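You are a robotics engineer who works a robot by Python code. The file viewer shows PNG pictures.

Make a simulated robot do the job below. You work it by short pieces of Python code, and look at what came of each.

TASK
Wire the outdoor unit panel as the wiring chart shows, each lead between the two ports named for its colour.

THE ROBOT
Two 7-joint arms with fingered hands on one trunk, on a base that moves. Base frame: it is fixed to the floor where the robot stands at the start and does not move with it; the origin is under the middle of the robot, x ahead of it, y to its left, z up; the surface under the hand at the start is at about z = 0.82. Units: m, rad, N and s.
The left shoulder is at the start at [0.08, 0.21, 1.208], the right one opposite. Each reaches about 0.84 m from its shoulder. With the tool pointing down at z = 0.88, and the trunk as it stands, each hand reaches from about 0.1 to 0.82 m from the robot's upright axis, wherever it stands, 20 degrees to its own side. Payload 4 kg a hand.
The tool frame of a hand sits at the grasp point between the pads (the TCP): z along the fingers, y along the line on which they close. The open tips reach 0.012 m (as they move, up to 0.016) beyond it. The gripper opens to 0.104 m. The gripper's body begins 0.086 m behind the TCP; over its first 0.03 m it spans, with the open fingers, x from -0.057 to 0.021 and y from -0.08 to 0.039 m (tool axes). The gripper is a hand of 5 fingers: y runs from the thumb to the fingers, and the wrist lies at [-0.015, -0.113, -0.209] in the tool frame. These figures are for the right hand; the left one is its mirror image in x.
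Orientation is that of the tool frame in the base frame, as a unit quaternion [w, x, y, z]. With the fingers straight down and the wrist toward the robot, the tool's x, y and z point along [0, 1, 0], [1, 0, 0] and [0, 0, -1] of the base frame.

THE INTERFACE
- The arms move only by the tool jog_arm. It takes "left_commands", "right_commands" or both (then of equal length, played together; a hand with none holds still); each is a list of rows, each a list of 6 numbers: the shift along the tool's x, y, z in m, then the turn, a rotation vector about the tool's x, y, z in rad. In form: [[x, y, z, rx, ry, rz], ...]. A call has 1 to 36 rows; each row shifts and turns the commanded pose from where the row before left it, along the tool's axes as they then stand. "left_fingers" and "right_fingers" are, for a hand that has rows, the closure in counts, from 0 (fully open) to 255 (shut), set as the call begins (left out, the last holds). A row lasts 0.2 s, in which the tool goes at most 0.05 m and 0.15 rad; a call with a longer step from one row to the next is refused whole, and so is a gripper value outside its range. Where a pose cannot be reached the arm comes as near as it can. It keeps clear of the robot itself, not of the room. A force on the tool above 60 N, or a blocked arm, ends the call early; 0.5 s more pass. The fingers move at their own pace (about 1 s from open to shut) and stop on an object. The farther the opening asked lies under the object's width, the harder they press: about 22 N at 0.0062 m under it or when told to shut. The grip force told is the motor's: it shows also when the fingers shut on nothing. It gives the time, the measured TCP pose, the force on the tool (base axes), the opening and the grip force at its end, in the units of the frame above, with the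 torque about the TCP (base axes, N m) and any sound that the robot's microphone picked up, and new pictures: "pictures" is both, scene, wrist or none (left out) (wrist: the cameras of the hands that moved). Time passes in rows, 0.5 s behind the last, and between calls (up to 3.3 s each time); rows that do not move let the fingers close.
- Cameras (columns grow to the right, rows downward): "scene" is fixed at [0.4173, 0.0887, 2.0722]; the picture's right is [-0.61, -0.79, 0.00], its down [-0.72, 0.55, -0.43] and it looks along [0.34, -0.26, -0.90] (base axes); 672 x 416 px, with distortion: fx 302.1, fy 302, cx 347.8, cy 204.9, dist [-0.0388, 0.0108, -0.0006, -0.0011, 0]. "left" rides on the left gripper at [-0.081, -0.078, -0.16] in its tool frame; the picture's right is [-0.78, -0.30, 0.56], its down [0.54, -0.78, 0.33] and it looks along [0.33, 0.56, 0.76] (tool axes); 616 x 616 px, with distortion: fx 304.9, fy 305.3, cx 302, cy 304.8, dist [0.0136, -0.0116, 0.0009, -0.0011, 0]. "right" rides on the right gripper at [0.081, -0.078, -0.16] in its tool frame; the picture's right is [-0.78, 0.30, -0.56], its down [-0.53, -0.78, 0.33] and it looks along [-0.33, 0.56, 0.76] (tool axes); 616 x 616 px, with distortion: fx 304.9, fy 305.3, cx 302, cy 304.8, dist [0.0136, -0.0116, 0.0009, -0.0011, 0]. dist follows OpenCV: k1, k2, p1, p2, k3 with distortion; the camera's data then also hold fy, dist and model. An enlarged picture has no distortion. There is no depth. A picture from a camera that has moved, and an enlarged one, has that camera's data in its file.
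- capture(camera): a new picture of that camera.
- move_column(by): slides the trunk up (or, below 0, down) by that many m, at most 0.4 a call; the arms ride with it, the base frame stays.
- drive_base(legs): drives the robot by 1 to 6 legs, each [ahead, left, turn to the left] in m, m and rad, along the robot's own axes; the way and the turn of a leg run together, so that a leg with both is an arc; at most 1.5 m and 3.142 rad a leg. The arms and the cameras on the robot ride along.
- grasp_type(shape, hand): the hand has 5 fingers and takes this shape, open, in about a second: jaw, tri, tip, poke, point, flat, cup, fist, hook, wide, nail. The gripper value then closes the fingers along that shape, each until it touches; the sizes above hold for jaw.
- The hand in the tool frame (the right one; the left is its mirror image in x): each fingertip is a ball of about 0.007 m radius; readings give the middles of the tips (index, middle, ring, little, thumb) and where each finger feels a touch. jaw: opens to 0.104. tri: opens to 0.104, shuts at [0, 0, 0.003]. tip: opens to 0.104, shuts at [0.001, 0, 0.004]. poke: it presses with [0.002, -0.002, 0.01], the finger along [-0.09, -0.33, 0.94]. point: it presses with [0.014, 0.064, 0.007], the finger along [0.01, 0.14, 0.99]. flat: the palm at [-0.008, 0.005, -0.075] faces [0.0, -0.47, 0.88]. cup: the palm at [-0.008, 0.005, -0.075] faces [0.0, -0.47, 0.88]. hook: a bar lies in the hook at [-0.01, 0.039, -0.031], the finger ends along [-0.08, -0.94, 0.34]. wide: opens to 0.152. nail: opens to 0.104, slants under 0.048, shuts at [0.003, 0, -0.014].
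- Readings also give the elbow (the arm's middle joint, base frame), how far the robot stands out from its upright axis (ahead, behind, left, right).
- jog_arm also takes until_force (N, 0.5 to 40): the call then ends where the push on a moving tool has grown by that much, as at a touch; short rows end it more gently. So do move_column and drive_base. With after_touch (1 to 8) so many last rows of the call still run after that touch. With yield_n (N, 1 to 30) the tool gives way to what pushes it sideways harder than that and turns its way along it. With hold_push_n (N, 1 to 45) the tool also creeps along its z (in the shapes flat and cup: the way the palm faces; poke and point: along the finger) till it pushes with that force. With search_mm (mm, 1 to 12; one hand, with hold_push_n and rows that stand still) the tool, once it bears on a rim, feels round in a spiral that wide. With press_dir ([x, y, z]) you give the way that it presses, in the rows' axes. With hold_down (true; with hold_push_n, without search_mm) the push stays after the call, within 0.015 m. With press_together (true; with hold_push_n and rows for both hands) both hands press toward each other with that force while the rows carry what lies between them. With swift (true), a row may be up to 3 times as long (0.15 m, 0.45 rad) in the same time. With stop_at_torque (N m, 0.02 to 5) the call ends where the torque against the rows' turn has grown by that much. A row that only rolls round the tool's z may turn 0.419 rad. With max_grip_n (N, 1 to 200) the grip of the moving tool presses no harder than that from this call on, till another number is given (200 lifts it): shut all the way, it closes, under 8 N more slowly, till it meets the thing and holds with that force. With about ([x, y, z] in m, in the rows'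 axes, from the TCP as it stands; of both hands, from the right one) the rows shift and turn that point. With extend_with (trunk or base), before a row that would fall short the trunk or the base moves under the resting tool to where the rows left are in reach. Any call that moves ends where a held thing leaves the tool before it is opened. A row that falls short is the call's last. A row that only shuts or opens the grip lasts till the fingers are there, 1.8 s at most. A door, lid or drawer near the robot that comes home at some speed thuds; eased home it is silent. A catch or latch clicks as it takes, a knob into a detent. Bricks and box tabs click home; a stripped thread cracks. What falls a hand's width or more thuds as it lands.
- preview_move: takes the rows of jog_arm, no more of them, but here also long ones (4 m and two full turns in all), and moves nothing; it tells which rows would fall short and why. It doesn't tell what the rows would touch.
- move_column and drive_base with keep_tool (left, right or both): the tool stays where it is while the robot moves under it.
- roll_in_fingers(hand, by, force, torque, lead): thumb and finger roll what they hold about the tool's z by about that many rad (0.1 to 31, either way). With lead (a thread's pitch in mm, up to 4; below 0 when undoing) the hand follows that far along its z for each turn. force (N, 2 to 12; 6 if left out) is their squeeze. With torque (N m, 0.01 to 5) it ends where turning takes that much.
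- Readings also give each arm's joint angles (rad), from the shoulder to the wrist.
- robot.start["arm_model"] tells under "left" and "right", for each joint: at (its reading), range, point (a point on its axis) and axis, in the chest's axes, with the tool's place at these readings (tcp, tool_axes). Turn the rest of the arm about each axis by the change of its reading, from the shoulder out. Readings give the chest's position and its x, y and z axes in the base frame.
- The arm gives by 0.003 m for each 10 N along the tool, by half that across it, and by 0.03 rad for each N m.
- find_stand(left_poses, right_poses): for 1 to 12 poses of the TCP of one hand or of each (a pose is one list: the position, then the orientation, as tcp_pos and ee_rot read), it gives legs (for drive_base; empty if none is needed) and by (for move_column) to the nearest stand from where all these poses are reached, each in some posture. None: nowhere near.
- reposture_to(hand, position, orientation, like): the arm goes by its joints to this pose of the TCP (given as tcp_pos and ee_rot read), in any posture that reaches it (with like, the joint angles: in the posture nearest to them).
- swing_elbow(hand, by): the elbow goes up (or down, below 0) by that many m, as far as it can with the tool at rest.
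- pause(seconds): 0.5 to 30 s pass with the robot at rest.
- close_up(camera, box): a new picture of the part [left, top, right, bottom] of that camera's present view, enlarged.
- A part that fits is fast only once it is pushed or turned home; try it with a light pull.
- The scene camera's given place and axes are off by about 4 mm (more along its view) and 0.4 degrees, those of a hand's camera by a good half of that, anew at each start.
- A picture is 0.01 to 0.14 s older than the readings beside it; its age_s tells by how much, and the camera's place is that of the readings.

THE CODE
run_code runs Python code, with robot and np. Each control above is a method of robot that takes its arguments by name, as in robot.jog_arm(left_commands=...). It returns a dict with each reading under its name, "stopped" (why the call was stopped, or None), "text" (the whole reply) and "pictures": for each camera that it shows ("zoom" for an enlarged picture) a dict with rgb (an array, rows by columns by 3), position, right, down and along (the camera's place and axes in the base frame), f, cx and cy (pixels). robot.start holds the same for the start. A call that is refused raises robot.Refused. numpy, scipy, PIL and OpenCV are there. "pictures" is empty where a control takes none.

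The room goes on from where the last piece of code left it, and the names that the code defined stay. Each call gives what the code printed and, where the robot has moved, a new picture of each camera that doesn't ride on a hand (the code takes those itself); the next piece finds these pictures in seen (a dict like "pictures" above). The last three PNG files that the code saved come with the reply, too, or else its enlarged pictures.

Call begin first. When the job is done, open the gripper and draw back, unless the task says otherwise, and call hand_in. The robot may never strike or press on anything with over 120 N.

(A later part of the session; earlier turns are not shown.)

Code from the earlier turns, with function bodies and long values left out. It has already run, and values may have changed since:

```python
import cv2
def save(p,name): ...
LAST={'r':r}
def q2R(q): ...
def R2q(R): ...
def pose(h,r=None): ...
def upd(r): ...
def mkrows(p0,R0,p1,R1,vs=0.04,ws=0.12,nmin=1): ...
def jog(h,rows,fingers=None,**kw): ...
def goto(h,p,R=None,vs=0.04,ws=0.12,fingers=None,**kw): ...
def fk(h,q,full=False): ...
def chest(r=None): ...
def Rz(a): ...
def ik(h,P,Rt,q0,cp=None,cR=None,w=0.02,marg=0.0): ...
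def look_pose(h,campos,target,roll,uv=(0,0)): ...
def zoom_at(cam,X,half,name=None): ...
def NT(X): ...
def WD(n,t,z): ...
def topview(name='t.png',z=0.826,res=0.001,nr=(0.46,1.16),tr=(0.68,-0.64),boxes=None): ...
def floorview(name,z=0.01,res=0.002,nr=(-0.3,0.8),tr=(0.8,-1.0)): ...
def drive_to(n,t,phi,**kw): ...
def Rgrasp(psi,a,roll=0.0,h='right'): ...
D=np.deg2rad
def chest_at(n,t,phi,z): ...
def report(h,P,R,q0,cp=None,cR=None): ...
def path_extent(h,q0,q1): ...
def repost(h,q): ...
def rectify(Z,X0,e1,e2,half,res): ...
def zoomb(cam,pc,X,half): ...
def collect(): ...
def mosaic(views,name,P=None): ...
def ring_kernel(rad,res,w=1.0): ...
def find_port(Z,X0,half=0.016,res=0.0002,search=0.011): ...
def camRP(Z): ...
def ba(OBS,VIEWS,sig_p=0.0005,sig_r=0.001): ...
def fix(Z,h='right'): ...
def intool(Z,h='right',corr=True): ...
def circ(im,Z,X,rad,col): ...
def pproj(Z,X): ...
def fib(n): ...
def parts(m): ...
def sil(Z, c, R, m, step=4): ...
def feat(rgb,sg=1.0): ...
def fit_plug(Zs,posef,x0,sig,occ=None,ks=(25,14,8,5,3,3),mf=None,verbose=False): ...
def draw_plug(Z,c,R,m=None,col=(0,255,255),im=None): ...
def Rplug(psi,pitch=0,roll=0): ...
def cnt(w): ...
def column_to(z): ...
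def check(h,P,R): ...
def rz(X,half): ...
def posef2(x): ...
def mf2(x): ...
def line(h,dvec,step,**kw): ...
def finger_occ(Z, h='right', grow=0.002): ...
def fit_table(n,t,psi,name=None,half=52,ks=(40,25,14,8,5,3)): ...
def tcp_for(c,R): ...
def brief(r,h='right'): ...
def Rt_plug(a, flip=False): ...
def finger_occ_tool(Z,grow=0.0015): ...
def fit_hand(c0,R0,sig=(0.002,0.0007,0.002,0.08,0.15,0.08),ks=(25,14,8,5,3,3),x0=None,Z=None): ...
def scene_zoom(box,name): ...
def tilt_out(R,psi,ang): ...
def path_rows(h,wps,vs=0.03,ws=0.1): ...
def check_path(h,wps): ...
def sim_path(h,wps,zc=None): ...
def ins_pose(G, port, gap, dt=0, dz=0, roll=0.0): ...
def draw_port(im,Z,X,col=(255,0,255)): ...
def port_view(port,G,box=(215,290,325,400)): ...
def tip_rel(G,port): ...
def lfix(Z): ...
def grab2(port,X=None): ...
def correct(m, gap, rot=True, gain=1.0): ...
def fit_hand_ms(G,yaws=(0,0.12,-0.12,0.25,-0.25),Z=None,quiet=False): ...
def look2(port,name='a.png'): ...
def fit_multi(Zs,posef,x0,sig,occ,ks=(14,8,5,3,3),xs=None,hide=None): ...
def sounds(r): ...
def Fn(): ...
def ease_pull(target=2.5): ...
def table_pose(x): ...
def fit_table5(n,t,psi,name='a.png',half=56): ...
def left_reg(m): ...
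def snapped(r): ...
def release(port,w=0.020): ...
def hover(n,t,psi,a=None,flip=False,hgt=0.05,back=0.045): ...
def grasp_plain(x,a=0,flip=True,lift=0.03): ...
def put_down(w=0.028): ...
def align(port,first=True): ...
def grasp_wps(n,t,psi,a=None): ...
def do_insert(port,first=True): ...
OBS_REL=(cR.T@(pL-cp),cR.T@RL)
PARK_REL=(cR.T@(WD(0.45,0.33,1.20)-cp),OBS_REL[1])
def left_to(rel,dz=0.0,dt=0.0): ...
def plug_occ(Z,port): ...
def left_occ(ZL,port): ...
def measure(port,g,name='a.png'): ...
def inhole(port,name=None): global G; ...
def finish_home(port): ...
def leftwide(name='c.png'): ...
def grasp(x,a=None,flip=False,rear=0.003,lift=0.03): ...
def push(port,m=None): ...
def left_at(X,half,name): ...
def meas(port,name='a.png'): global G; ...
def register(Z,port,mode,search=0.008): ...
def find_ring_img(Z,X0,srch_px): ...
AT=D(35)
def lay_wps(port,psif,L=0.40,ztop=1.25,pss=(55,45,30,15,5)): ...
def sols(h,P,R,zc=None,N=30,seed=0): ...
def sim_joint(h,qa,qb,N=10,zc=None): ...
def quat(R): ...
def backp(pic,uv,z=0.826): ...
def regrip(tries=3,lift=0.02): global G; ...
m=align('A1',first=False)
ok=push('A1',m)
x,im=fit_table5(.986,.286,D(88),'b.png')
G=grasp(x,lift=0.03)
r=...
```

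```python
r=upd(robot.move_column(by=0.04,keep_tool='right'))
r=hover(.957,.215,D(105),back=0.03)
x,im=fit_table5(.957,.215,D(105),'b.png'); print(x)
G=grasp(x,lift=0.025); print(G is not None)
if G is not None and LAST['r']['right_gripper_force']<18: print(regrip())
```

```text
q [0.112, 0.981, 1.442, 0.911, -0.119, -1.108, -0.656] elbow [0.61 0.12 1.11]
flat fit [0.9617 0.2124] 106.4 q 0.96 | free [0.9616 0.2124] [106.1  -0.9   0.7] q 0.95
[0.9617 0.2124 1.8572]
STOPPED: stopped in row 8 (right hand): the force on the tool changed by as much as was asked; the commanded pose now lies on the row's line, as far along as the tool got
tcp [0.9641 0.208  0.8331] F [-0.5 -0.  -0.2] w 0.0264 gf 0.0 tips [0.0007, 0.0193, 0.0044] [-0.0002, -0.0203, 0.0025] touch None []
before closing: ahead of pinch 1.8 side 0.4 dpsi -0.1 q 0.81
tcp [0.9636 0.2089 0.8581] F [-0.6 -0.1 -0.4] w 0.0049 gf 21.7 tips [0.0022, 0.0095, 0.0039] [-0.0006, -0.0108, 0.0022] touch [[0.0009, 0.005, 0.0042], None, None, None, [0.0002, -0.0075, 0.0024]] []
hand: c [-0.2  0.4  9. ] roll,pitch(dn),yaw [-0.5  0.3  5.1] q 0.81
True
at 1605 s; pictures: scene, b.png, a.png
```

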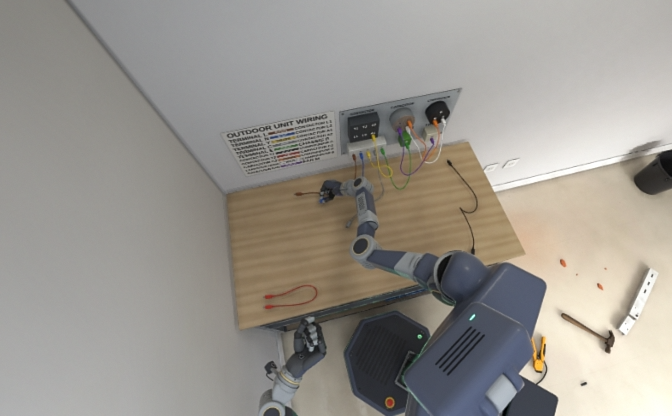

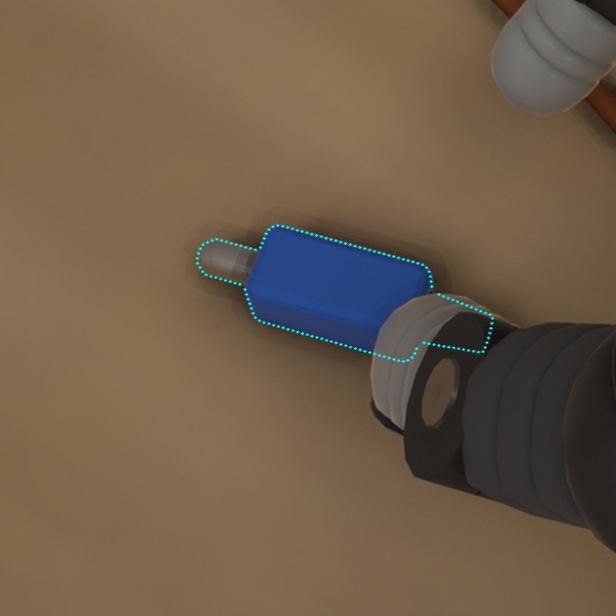

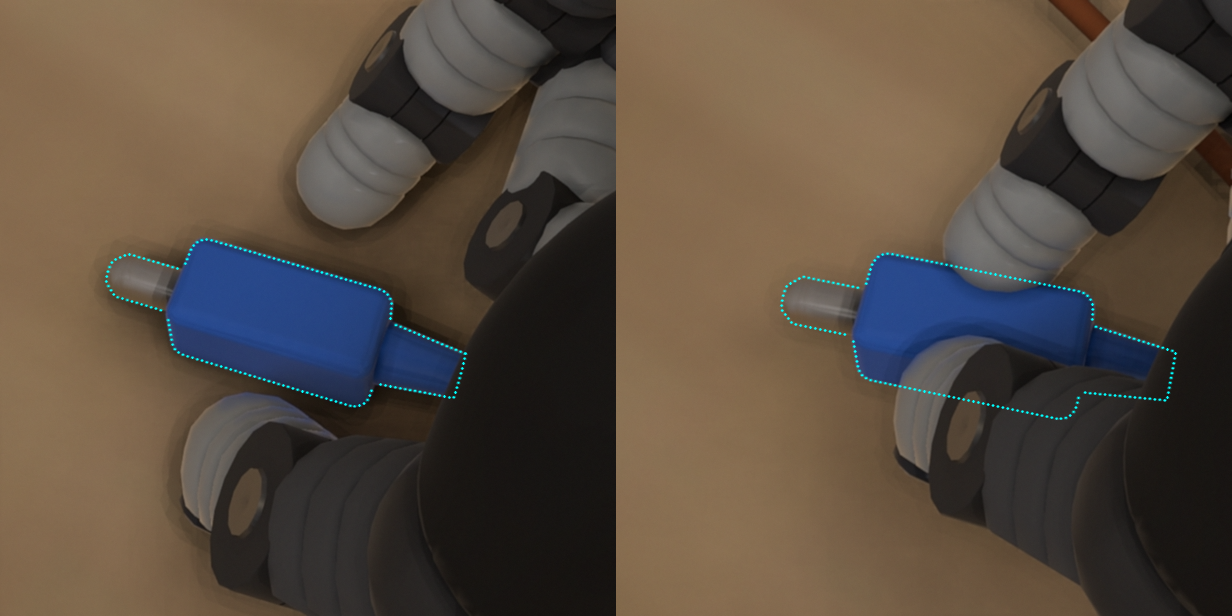

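```python
W=[(WD(.92,.18,.93),Rgrasp(D(80),AT)),(WD(.90,.10,1.04),Rgrasp(D(40),AT)),(WD(.95,.02,1.09),Rgrasp(D(10),AT)),(WD(1.02,-.011,1.078),Rgrasp(0,AT))]
sim_path('right',W)
if check_path('right',W):
    r=jog('right',path_rows('right',W,0.015,0.1)); brief(r); print(r['right_joint angles'],chest()[0][2])
    left_to(OBS_REL,dz=0.03)
    leftwide('c.png')
    m=align('L2')
    if m is not None: save(m['im'],'b.png')
```

```text
[-0.38  1.05  1.72  1.47 -0.26 -0.93 -0.34] 0.0 0.0 [0.52 0.2  1.14] [0.79 0.07 1.09]
[-0.62  1.36  1.71  1.8  -1.09 -0.65  0.53] 0.0 0.0 [0.46 0.24 1.22] [0.73 0.1  1.2 ]
[-0.38  1.3   1.39  1.54 -1.68 -0.96  1.38] 0.0 0.0 [0.53 0.22 1.2 ] [0.8  0.11 1.25]
[-0.09  1.3   1.3   1.14 -1.81 -1.06  1.7 ] 0.0 0.0 [0.6  0.18 1.2 ] [0.89 0.1  1.24]
tcp [ 1.0197 -0.0119  1.0795] F [-0.  -0.7 -1.3] w 0.0042 gf 22.4 tips [0.002, 0.0081, 0.0034] [0.0005, -0.0115, 0.0033] touch [[0.0014, 0.0038, 0.0033], None, None, None, [0.0007, -0.0082, 0.0026]] []
[-0.113, 1.41, 1.464, 1.162, -1.993, -0.96, 1.724] 1.2792
left at [0.806 0.311 1.18 ] elbow [0.32 0.41 1.12] [-0.117, 1.038, -0.86, 0.693, -0.59, 0.997, -0.929]
L2 tip n,t,z [-18.4   0.5   1.2] yaw,pitch [-3.9  2.7] q 0.80 ringR 0.99/0.8 ringL 1.00/0.9 c_tool [ 1.4 -1.4  7.3]
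L2 tip n,t,z [-7.1  0.7 -0.4] yaw,pitch [0.9 0.7] q 0.79 ringR 0.98/1.4 ringL 1.00/0.1 c_tool [ 1.  -1.3  7.6]
L2 tip n,t,z [-4.5 -0.2  0.6] yaw,pitch [0.3 0.1] q 0.80 ringR 0.98/0.9 ringL 1.00/0.1 c_tool [ 1.1 -1.5  7.3]
L2 tip n,t,z [-4.6  0.4  0.1] yaw,pitch [ 0.4 -0.1] q 0.82 ringR 0.96/0.7 ringL 1.00/0.2 c_tool [ 0.7 -1.   8.3]
at 1625 s; pictures: scene, c.png, a.png, b.png
```

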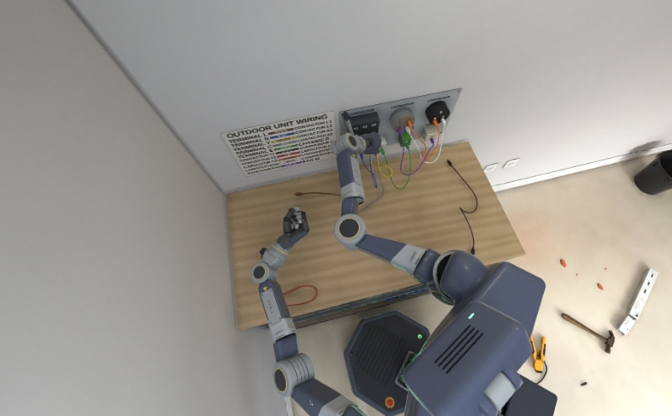

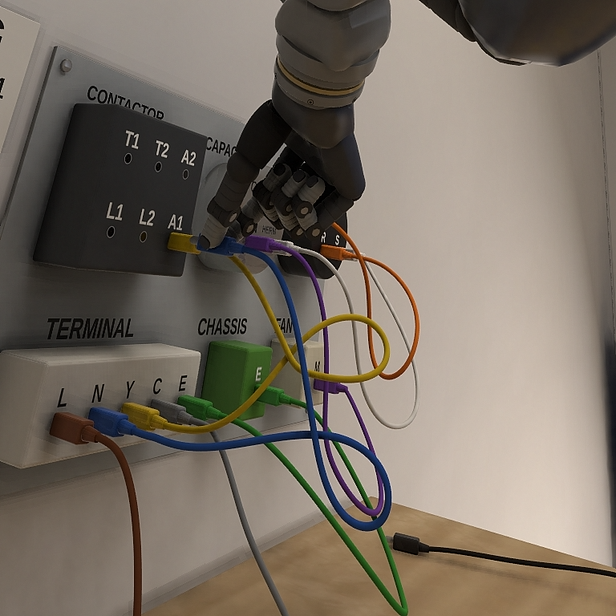

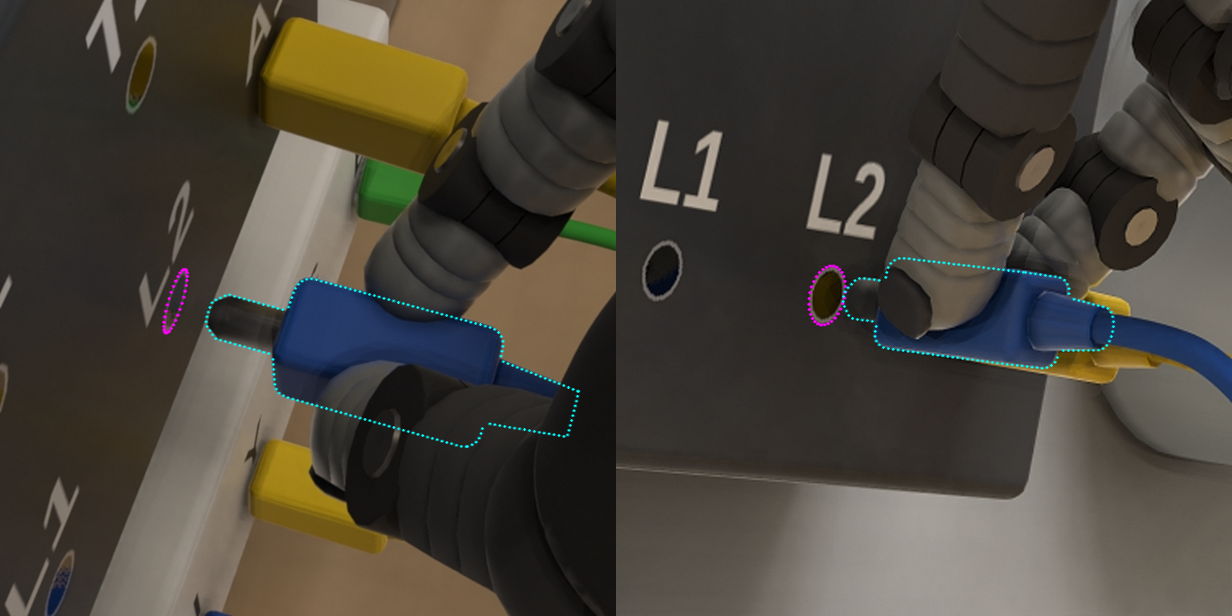

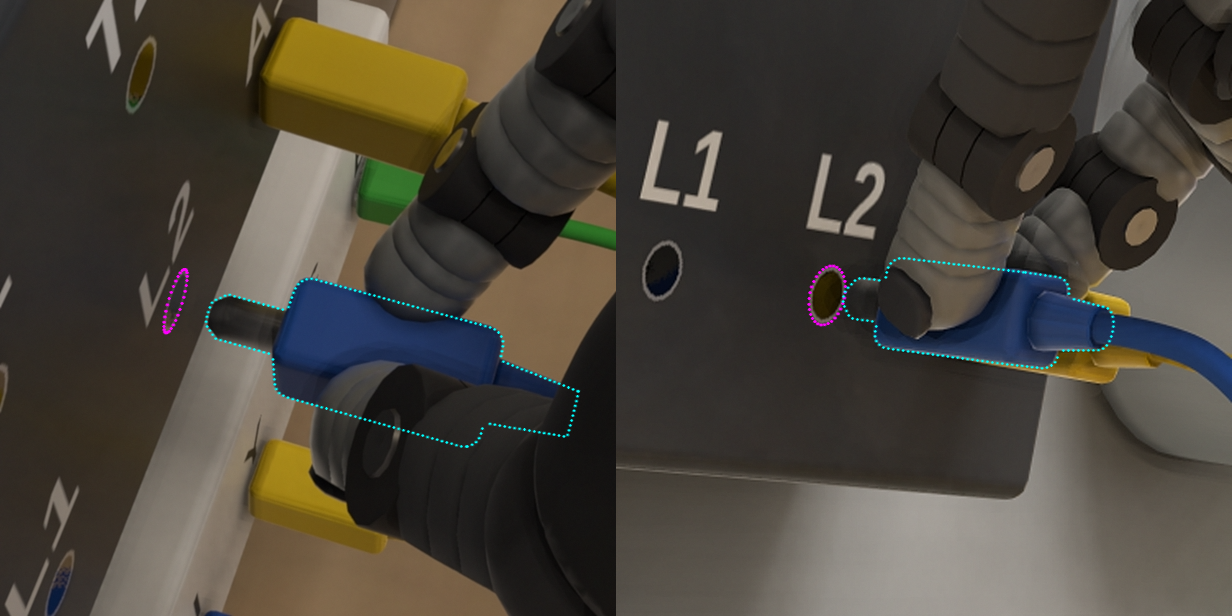

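```python
ok=push('L2',m); print(ok)
if ok: release('L2',w=0.018)
```

```text
depth 2.1 lat -0.2 0.4 yaw,pitch,roll [ 3.1  0.3 -2.3] q 0.92 F [-3.3 -0.5  0.6] gf 21.8 []
 depth 3.3 lat -0.8 -0.6 yaw,pitch,roll [ 1.6 -0.5 -2.4] q 0.90 F [-3.9 -0.9  0.8] gf 21.9 []
 depth 4.6 lat -0.0 -1.1 yaw,pitch,roll [ 1.8 -0.2 -2.8] q 0.60 F [-6.4 -0.9  1.5] gf 21.9 []
 depth 3.2 lat 0.8 -1.2 yaw,pitch,roll [ 1.4 -3.4 -3.4] q 0.89 F [-8.8 -1.1  0.6] gf 21.7 []
 depth 5.5 lat -0.6 -0.4 yaw,pitch,roll [ 1.2 -1.9 -3. ] q 0.94 F [-11.6  -1.3   2. ] gf 21.9 []
 SNAP [-11.1  -1.3   1.3]
 home F [-12.   -1.4   1.4]
True
pull F [ 3.1 -2.2  0.8] steps 3 tcp [ 1.0721 -0.0111  1.0765]
tcp [ 1.0727 -0.0113  1.0765] F [-0.1 -0.6 -0.2] w 0.0202 gf 0.0 tips [-0.0006, 0.0156, 0.0043] [0.0014, -0.018, 0.0036] touch None []
pulled back mm 3.8 []
at 1645 s; pictures: scene, a.png
```

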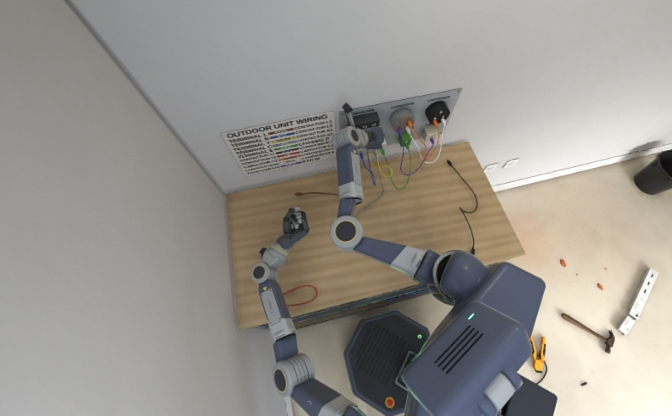

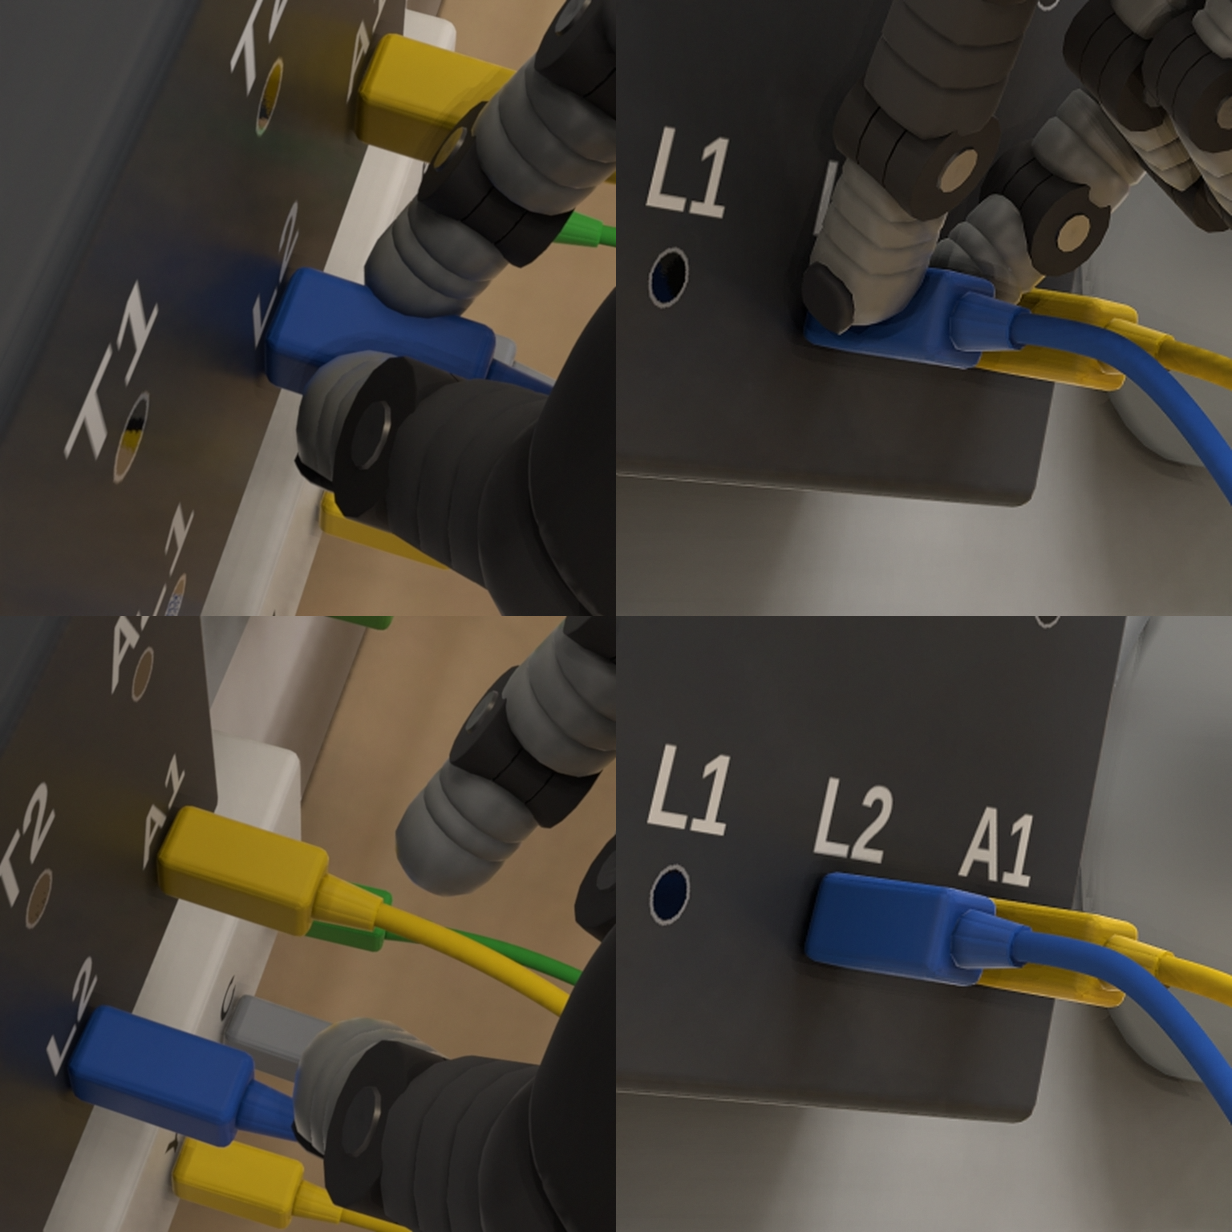

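```python
r=goto('right',WD(0.97,0.03,1.19),Rgrasp(D(10),D(35)),vs=0.025)
leftwide('c.png')
left_to(PARK_REL)
r=goto('right',WD(0.95,0.28,1.05),Rgrasp(D(70),D(30))); print(r['right_joint angles'],chest()[0][2])
r=upd(robot.move_column(by=-0.04,keep_tool='right')); print(chest()[0][2],r['right_joint angles'])
r=hover(1.035,.308,D(87),back=0.03)
x,im=fit_table5(1.035,.308,D(87),'b.png'); print(x)
scene_zoom([330,110,430,230],'a.png')
```

```text
left at [0.449 0.332 1.235] elbow [0.02 0.36 1.02] [1.393, 0.571, -1.421, 2.033, -0.874, 1.215, -0.326]
[-0.436, 1.639, 1.881, 1.297, -1.332, -0.531, 0.234] 1.2812
1.2428 [-0.45, 1.719, 1.838, 1.314, -1.435, -0.585, 0.286]
q [0.073, 1.318, 1.97, 0.651, -0.845, -0.527, -0.333] elbow [0.64 0.15 1.17]
flat fit [1.0335 0.3088] 78.4 q 0.84 | free [1.0334 0.3087] [78.4 -0.4 -3. ] q 0.95
[1.0335 0.3088 1.3678]
at 1658 s; pictures: scene, c.png, b.png, a.png
```

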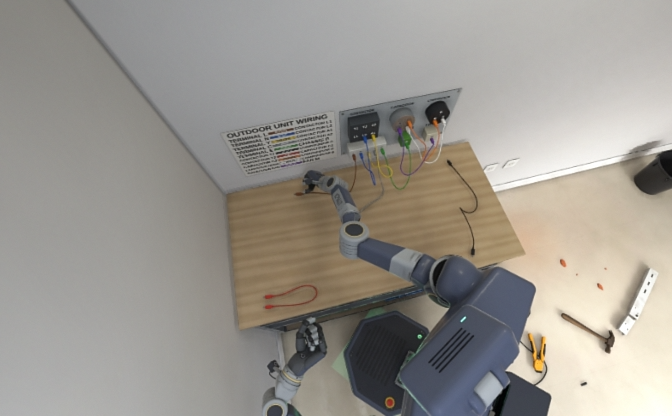

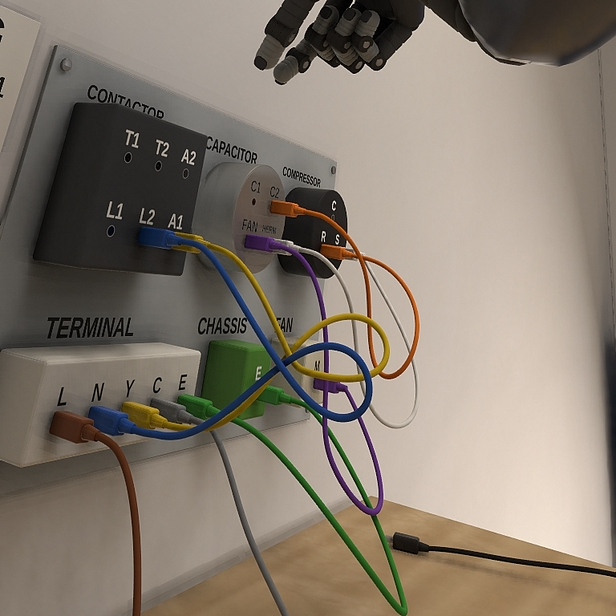

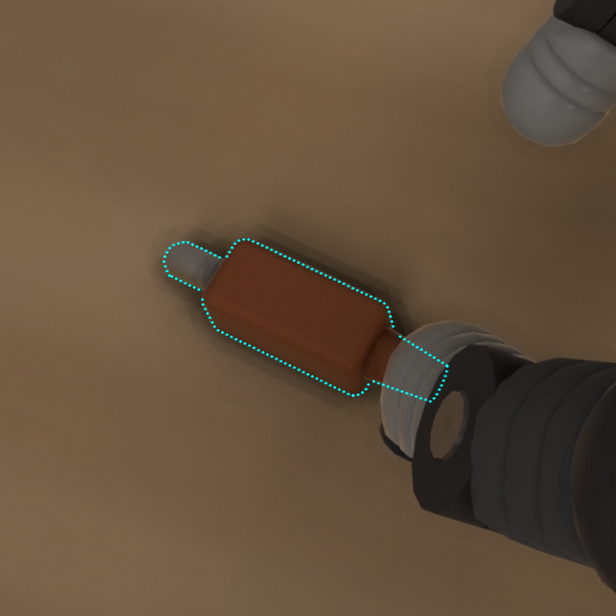

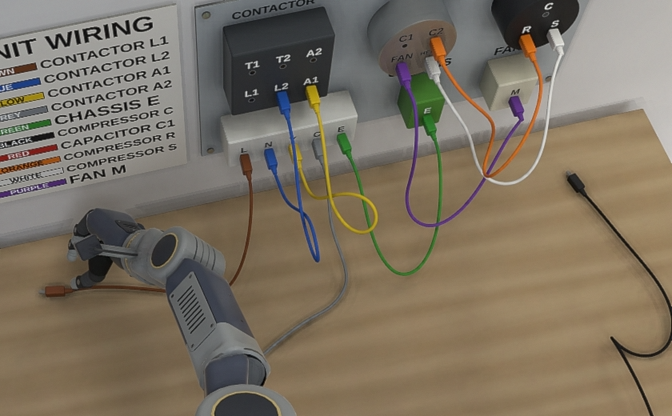

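```python
sim_path('right',grasp_wps(*x[:3])); ok=check_path('right',grasp_wps(*x[:3])[1:]); print(ok)
if ok:
    BACKOFF=0.0008
    G=grasp(x,lift=0.025); print(G is not None)
    if G is not None and LAST['r']['right_gripper_force']<18: print(regrip())
```

```text
[-0.03  1.35  2.    0.8  -0.85 -0.44 -0.25] 0.0 0.0 [0.62 0.17 1.18] [0.89 0.16 1.05]
[ 0.1   1.17  1.82  0.36 -1.24 -0.28  0.36] 0.0 0.001 [0.63 0.14 1.13] [0.9  0.2  0.99]
True
STOPPED: stopped in row 7 (right hand): the force on the tool changed by as much as was asked; the commanded pose now lies on the row's line, as far along as the tool got
tcp [1.033  0.3029 0.832 ] F [-1.1  0.4  1.6] w 0.0273 gf 0.0 tips [-0.0004, 0.0196, 0.0042] [0.0008, -0.0208, 0.0027] touch [None, None, None, None, [-0.0051, -0.022, 0.0112]] []
before closing: ahead of pinch 4.6 side 0.9 dpsi 0.3 q 0.85
tcp [1.0314 0.3026 0.8565] F [-0.  -1.   0.2] w 0.0083 gf 21.6 tips [0.001, 0.0102, 0.0035] [-0.0005, -0.0099, 0.0024] touch [[0.0012, 0.0076, 0.0028], None, None, None, [-0.0001, -0.0053, 0.0025]] []
hand: c [1.5 2.2 9.8] roll,pitch(dn),yaw [-0.6  1.8  4.3] q 0.91
True
at 1667 s; pictures: scene, a.png
```

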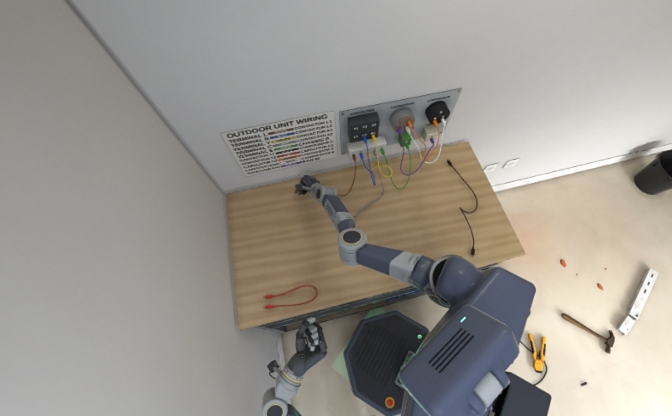

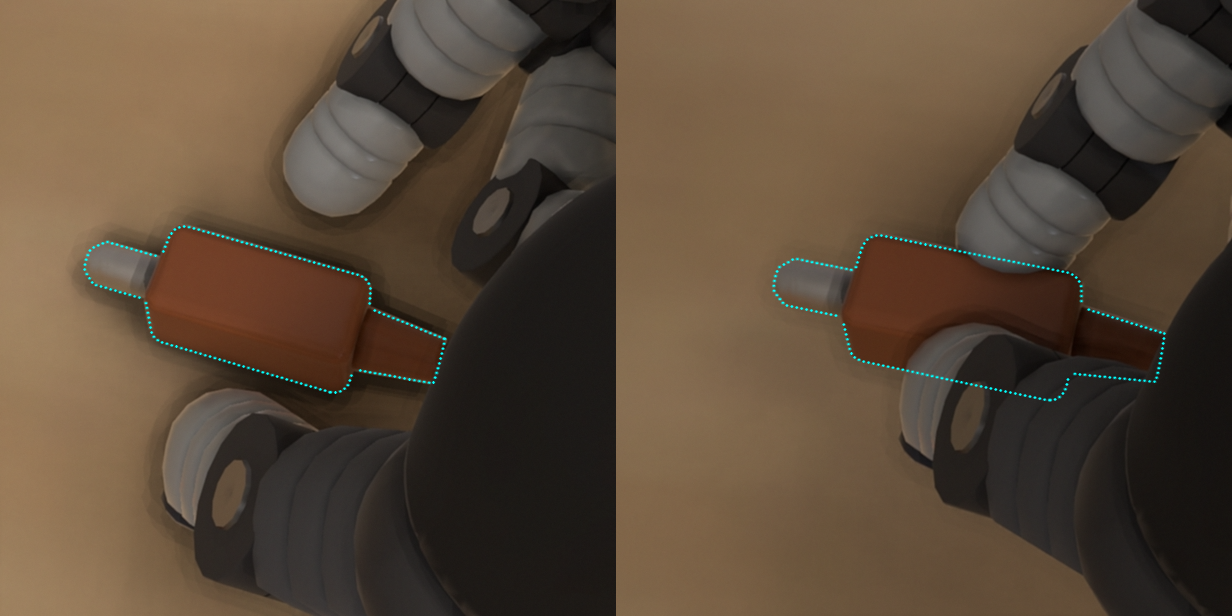

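```python
W=[(WD(.98,.26,.93),Rgrasp(D(70),AT)),(WD(.94,.17,1.04),Rgrasp(D(35),AT)),(WD(.97,.07,1.09),Rgrasp(D(8),AT)),(WD(1.02,.025,1.078),Rgrasp(0,AT))]
r=jog('right',path_rows('right',W[:1],0.015,0.1))
r=upd(robot.move_column(by=1.28-chest()[0][2],keep_tool='right'))
r=upd(robot.swing_elbow(hand='right',by=-0.06)); print(r['right_joint angles'],NT(r['right_elbow']).round(2))
sim_path('right',W[1:])
if check_path('right',W[1:]):
    r=jog('right',path_rows('right',W[1:],0.015,0.1)); brief(r); print(r['right_joint angles'],chest()[0][2])
    left_to(OBS_REL,dz=0.03)
    leftwide('c.png')
    m=align('L1')
    if m is not None: save(m['im'],'b.png')
```

```text
[-0.328, 1.145, 1.618, 1.098, -0.733, -0.559, 0.234] [0.53 0.2  1.16]
[-0.57  1.18  1.41  1.47 -1.41 -0.85  1.19] 0.0 0.0 [0.47 0.22 1.16] [0.77 0.19 1.2 ]
[-0.34  1.25  1.25  1.33 -1.73 -1.12  1.61] 0.0 0.0 [0.54 0.21 1.18] [0.82 0.16 1.25]
[-0.1   1.28  1.21  1.07 -1.79 -1.16  1.78] 0.0 0.0 [0.6  0.18 1.19] [0.89 0.14 1.24]
tcp [1.0209 0.0252 1.0782] F [-0.2  0.1 -1.4] w 0.0083 gf 22.1 tips [0.001, 0.0102, 0.0035] [0.0003, -0.0094, 0.0017] touch [[0.0012, 0.0071, 0.0035], None, None, None, [0.0005, -0.0054, 0.0033]] []
[-0.138, 1.367, 1.379, 1.087, -1.962, -1.066, 1.805] 1.279
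left at [0.803 0.312 1.18 ] elbow [0.32 0.41 1.11] [-0.11, 1.031, -0.859, 0.705, -0.597, 0.995, -0.923]
L1 tip n,t,z [-19.1   0.8   2.9] yaw,pitch [-3.2  2.2] q 0.85 ringR 1.00/1.1 ringL 1.00/1.5 c_tool [3.  1.4 7.9]
L1 tip n,t,z [-7.5  2.2 -0.4] yaw,pitch [ 4.2 -0.4] q 0.80 ringR 1.00/0.9 ringL 1.00/0.0 c_tool [2.4 0.8 7. ]
L1 tip n,t,z [-4.7 -0.7  0.4] yaw,pitch [-0.9 -0.2] q 0.76 ringR 1.00/1.3 ringL 1.00/0.0 c_tool [2.9 0.3 6. ]
L1 tip n,t,z [-3.4 -0.9  0. ] yaw,pitch [-2.8  0.5] q 0.87 ringR 1.00/1.8 ringL 0.96/0.0 c_tool [3.2 1.1 7.5]
L1 tip n,t,z [-4.5 -0.2  0.5] yaw,pitch [-1.2  0.2] q 0.78 ringR 1.00/1.2 ringL 1.00/0.1 c_tool [3.5 0.7 6.6]
at 1693 s; pictures: scene, c.png, a.png, b.png
```

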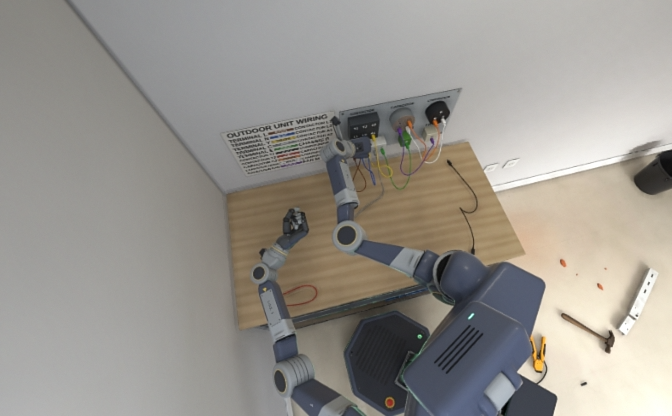

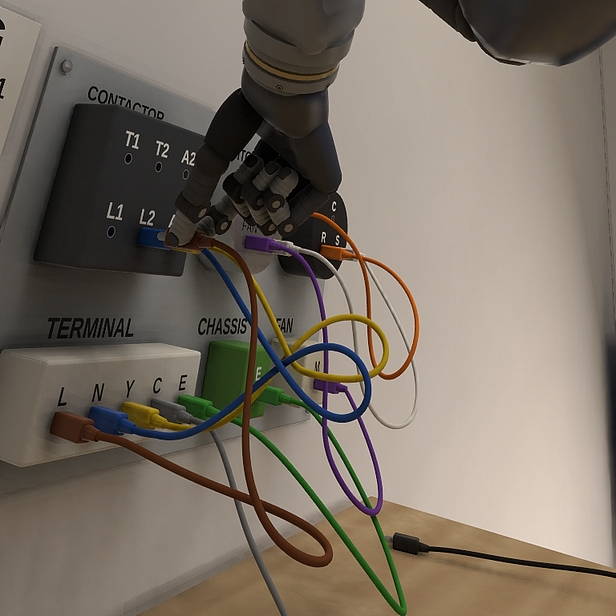

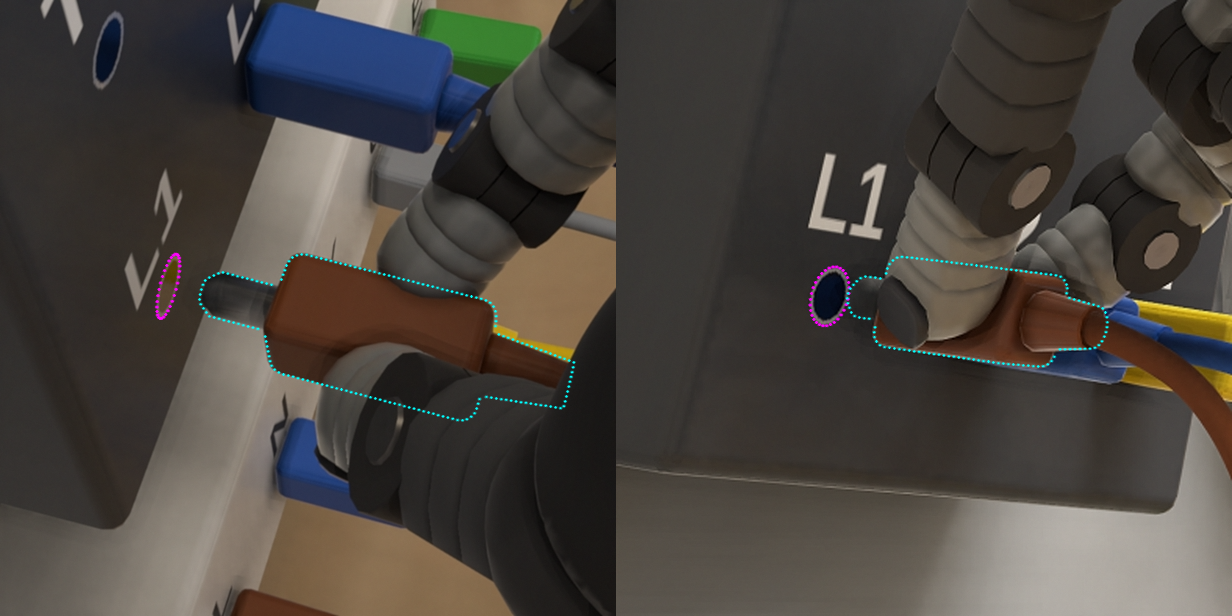

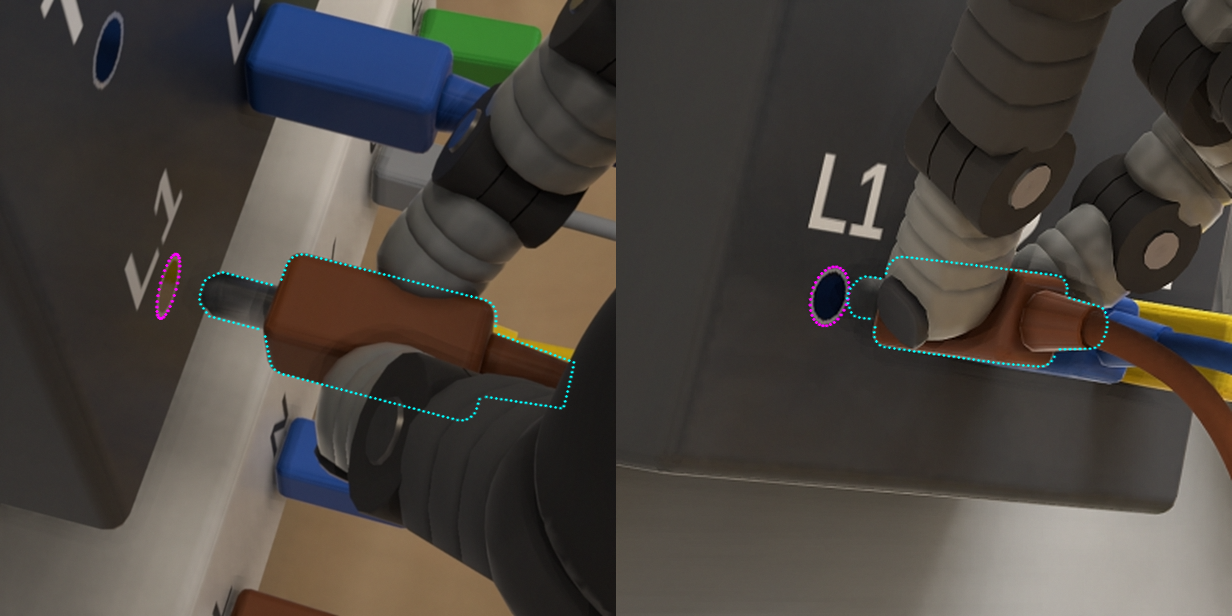

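```python
ok=push('L1',m); print(ok)
if ok: release('L1',w=0.018)
```

```text
depth 0.9 lat -0.3 0.4 yaw,pitch,roll [ 0.8  1.7 -2.2] q 0.87 F [-2.5 -0.3 -0.4] gf 21.8 []
 depth 0.8 lat 0.1 0.4 yaw,pitch,roll [ 1.3  0.6 -2.8] q 0.91 F [-4.2  0.8 -0.1] gf 22.7 []
 depth 3.3 lat 2.0 1.8 yaw,pitch,roll [ 0.8 -1.2 -3.3] q 0.95 F [-7.3 -0.3  1.3] gf 22.5 []
 depth 4.9 lat -0.4 1.2 yaw,pitch,roll [ 0.5 -2.  -3.8] q 0.95 F [-9.3 -0.9 -0.3] gf 21.9 []
 SNAP [-8.7 -0.1 -0.2]
 home F [-10.8  -0.3   0.1]
True
pull F [ 3.5 -0.7  0.6] steps 4 tcp [1.0709 0.0264 1.0745]
tcp [1.0709 0.0267 1.075 ] F [ 0.1 -0.2  0.1] w 0.0155 gf 0.1 tips [0.0006, 0.016, 0.0042] [0.0008, -0.0165, 0.004] touch None []
pulled back mm 4.5 []
at 1716 s; pictures: scene, a.png
```

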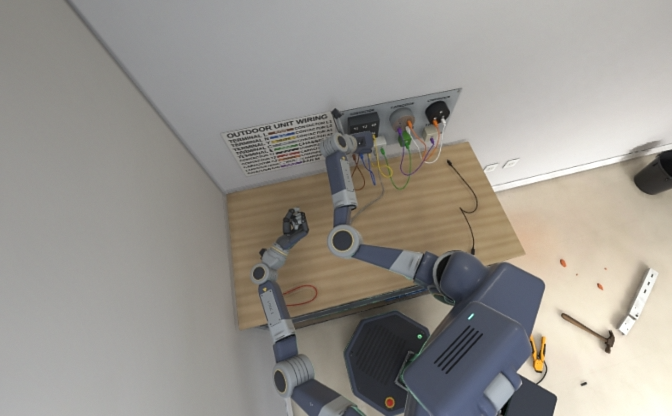

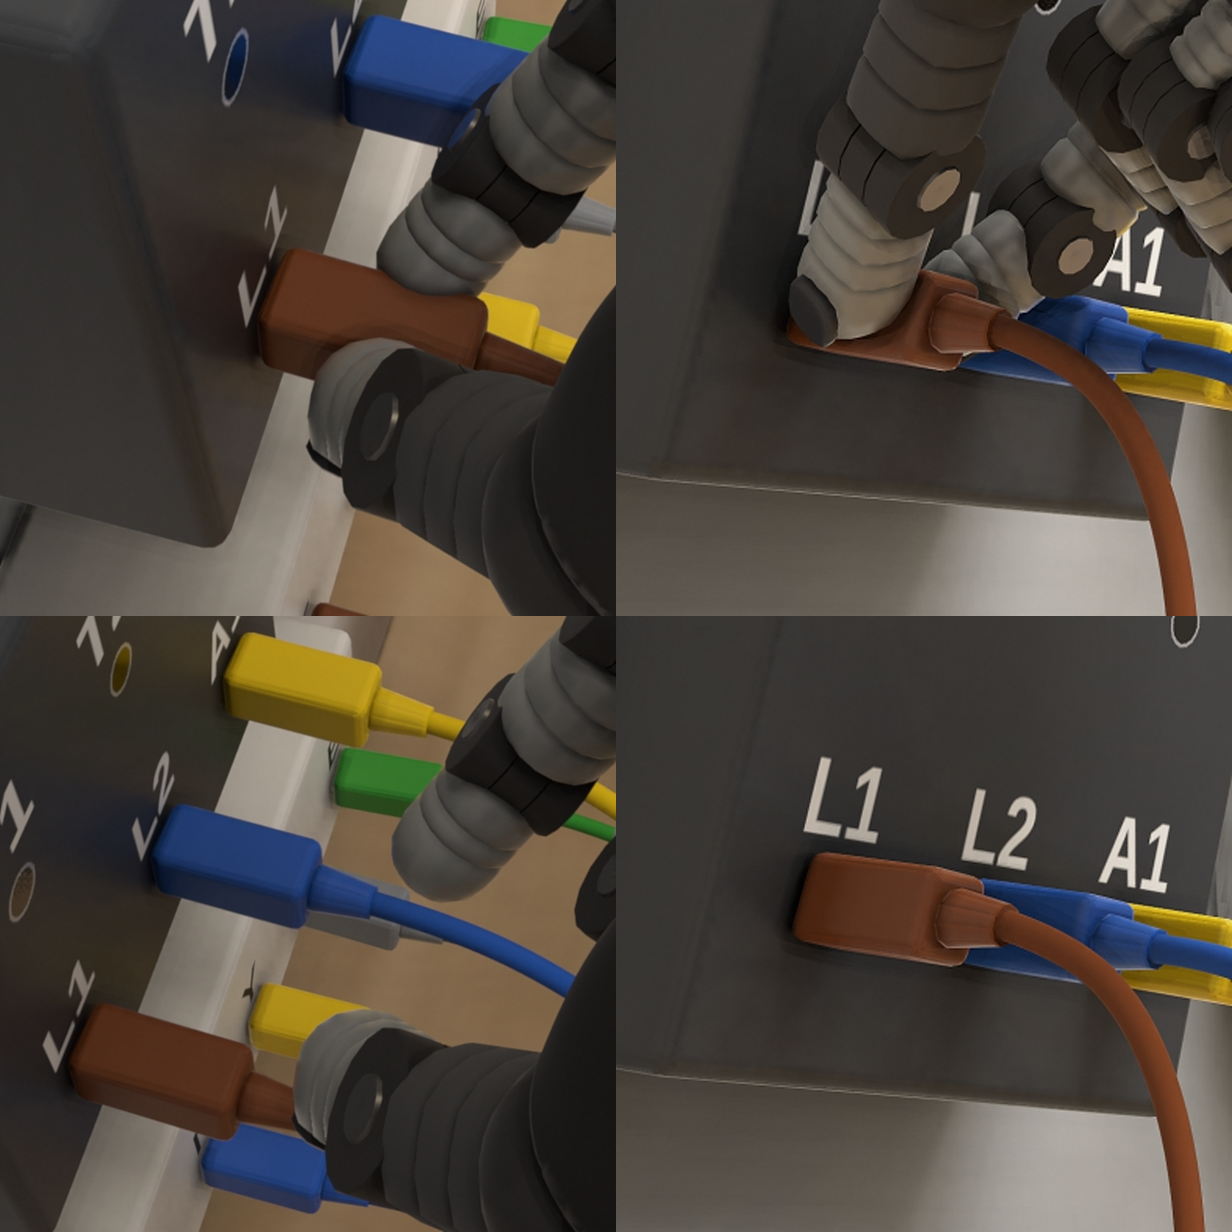

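```python
r=goto('right',WD(0.98,0.06,1.20),Rgrasp(D(10),D(35)),vs=0.025)
pcL=robot.capture(camera='left')['pictures']['left']; leftwide('c.png')
left_to(PARK_REL)
column_to(1.33)
r=goto('right',WD(0.80,0.25,1.10),Rgrasp(D(70),D(25))); 
r=goto('right',WD(0.76,0.22,0.98),Rgrasp(D(90),D(25))); print(r['right_joint angles'],chest()[0][2])
pc=robot.capture(camera='right')['pictures']['right']; save(pc,'b.png')
scene_zoom([330,110,430,230],'a.png')
```

```text
left at [0.451 0.332 1.234] elbow [0.03 0.36 1.02] [1.388, 0.557, -1.412, 2.033, -0.887, 1.22, -0.319]
goto err 0.0053 0.005
[-0.962, 1.108, 1.939, 1.901, -0.351, -0.939, -0.41] 1.3276
at 1727 s; pictures: scene, c.png, b.png, a.png
```

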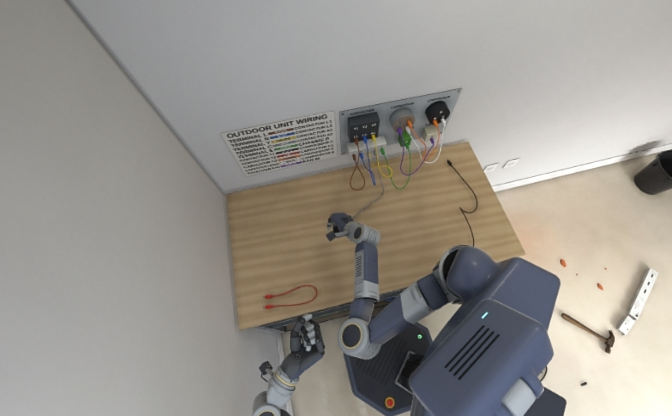

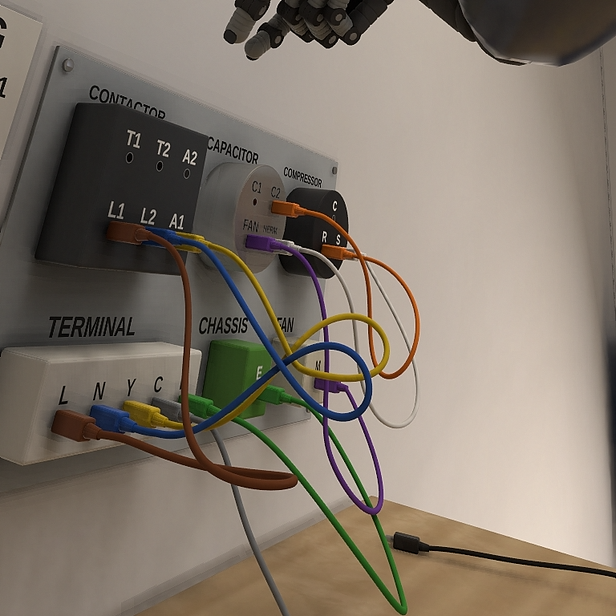

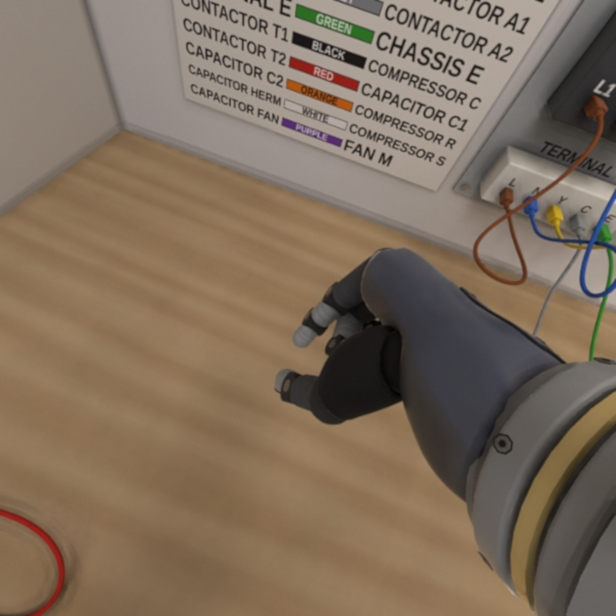

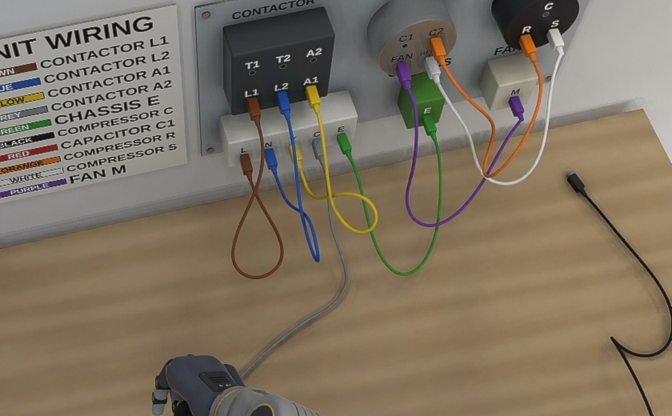

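```python
def ray(pic,uv):
    K=np.array([[pic['f'],0,pic['cx']],[0,pic.get('fy',pic['f']),pic['cy']],[0,0,1]]); dist=np.array(pic.get('dist',[0,0,0,0,0]),float)
    u=cv2.undistortPoints(np.array([[uv]],float),K,dist)[0,0]
    d=np.array(pic['along'])+u[0]*np.array(pic['right'])+u[1]*np.array(pic['down']); return np.array(pic['position']),d/np.linalg.norm(d)
def tri2(*obs):
    A=np.zeros((3,3)); b=np.zeros(3)
    for pic,uv in obs:
        o,d=ray(pic,uv); M=np.eye(3)-np.outer(d,d); A+=M; b+=M@o
    return NT(np.linalg.solve(A,b)).round(3)
Zs=scene_zoom([330,110,430,230],'a.png')
if not isinstance(Zs,dict): Zs=robot.close_up(camera='scene',box=[330,110,430,230])['pictures']['zoom']
def lw(u,v): return (170+(616-u)*270/616,(616-v)*270/616)
print('brown tip',tri2((Zs,(256,277)),(pcL,lw(296,480))))
print('blue tip',tri2((Zs,(317,261)),(pcL,lw(372,385))))
print('yellow tip',tri2((Zs,(365,232)),(pcL,lw(386,355))))
print('green tip',tri2((Zs,(403,274)),(pcL,lw(404,612))))
print('purple tip',tri2((Zs,(430,226)),(pcL,lw(376,512))))
print('orange tip',tri2((Zs,(488,177)),(pcL,lw(395,376))))
sim_path('right',grasp_wps(.828,.121,D(136)))
```

```text
brown tip [0.907 0.065 0.972]
blue tip [ 0.896 -0.003  1.008]
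yellow tip [ 0.913 -0.066  1.018]
green tip [ 0.918 -0.14   0.87 ]
purple tip [ 0.959 -0.185  0.906]
orange tip [ 0.97  -0.247  0.986]
[ 0.35  0.98  1.64  0.86 -0.38 -1.58 -1.3 ] 0.0 0.0 [0.65 0.07 1.16] [ 0.88 -0.08  1.05]
[ 0.25  0.88  1.73  0.84 -0.31 -1.47 -1.35] 0.0 0.0 [0.62 0.08 1.14] [ 0.85 -0.05  0.99]
at 1727 s; pictures: a.png
```

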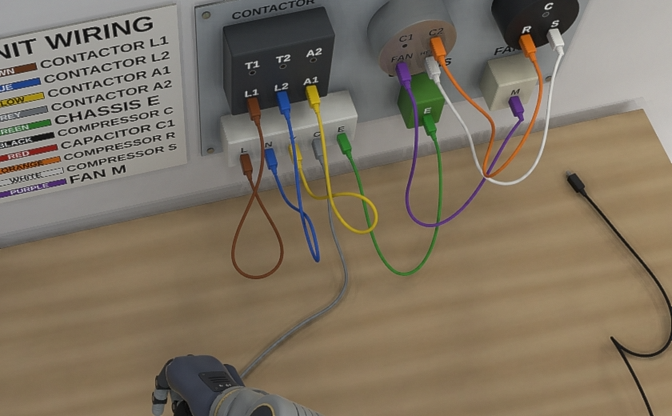

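```python
W=[(WD(.79,.16,.93),Rgrasp(D(125),0)),(WD(.828,.121,.835),Rgrasp(D(136),0)),(WD(.79,.07,.86),Rgrasp(D(70),0))]
sim_path('right',W)
r=goto('right',*W[0]); print(r['right_joint angles'])
Rg=Rgrasp(D(136),0); r=goto('right',tcp_for(WD(.822,.115,.87),Rg),Rg,fingers=cnt(0.026)); r=upd(robot.pause(seconds=0.5)); print(r['right_joint angles'])
x,im=fit_table5(.828,.121,D(136),'a.png'); print(x)
save(robot.capture(camera='right')['pictures']['right'],'b.png')
```

```text
[-0.76  0.79  1.7   1.73 -0.28 -1.17 -0.94] 0.0 0.0 [0.42 0.16 1.12] [0.71 0.08 1.14]
[-0.41  0.64  1.62  1.36 -0.02 -1.12 -1.29] 0.0 0.0 [0.48 0.12 1.09] [0.76 0.03 1.04]
[-0.43  1.38  2.44  1.61 -0.26 -0.2  -1.19] 0.0 0.0 [0.52 0.23 1.29] [0.68 0.09 1.07]
[-0.766, 0.75, 1.674, 1.726, -0.255, -1.183, -0.897]
[-0.466, 0.613, 1.578, 1.504, -0.012, -1.232, -1.204]
flat fit [0.8314 0.1239] 134.9 q 0.92 | free [0.8311 0.1239] [134.5  -1.    2. ] q 0.91
[0.8314 0.1239 2.3552]
at 1730 s; pictures: scene, a.png, b.png
```

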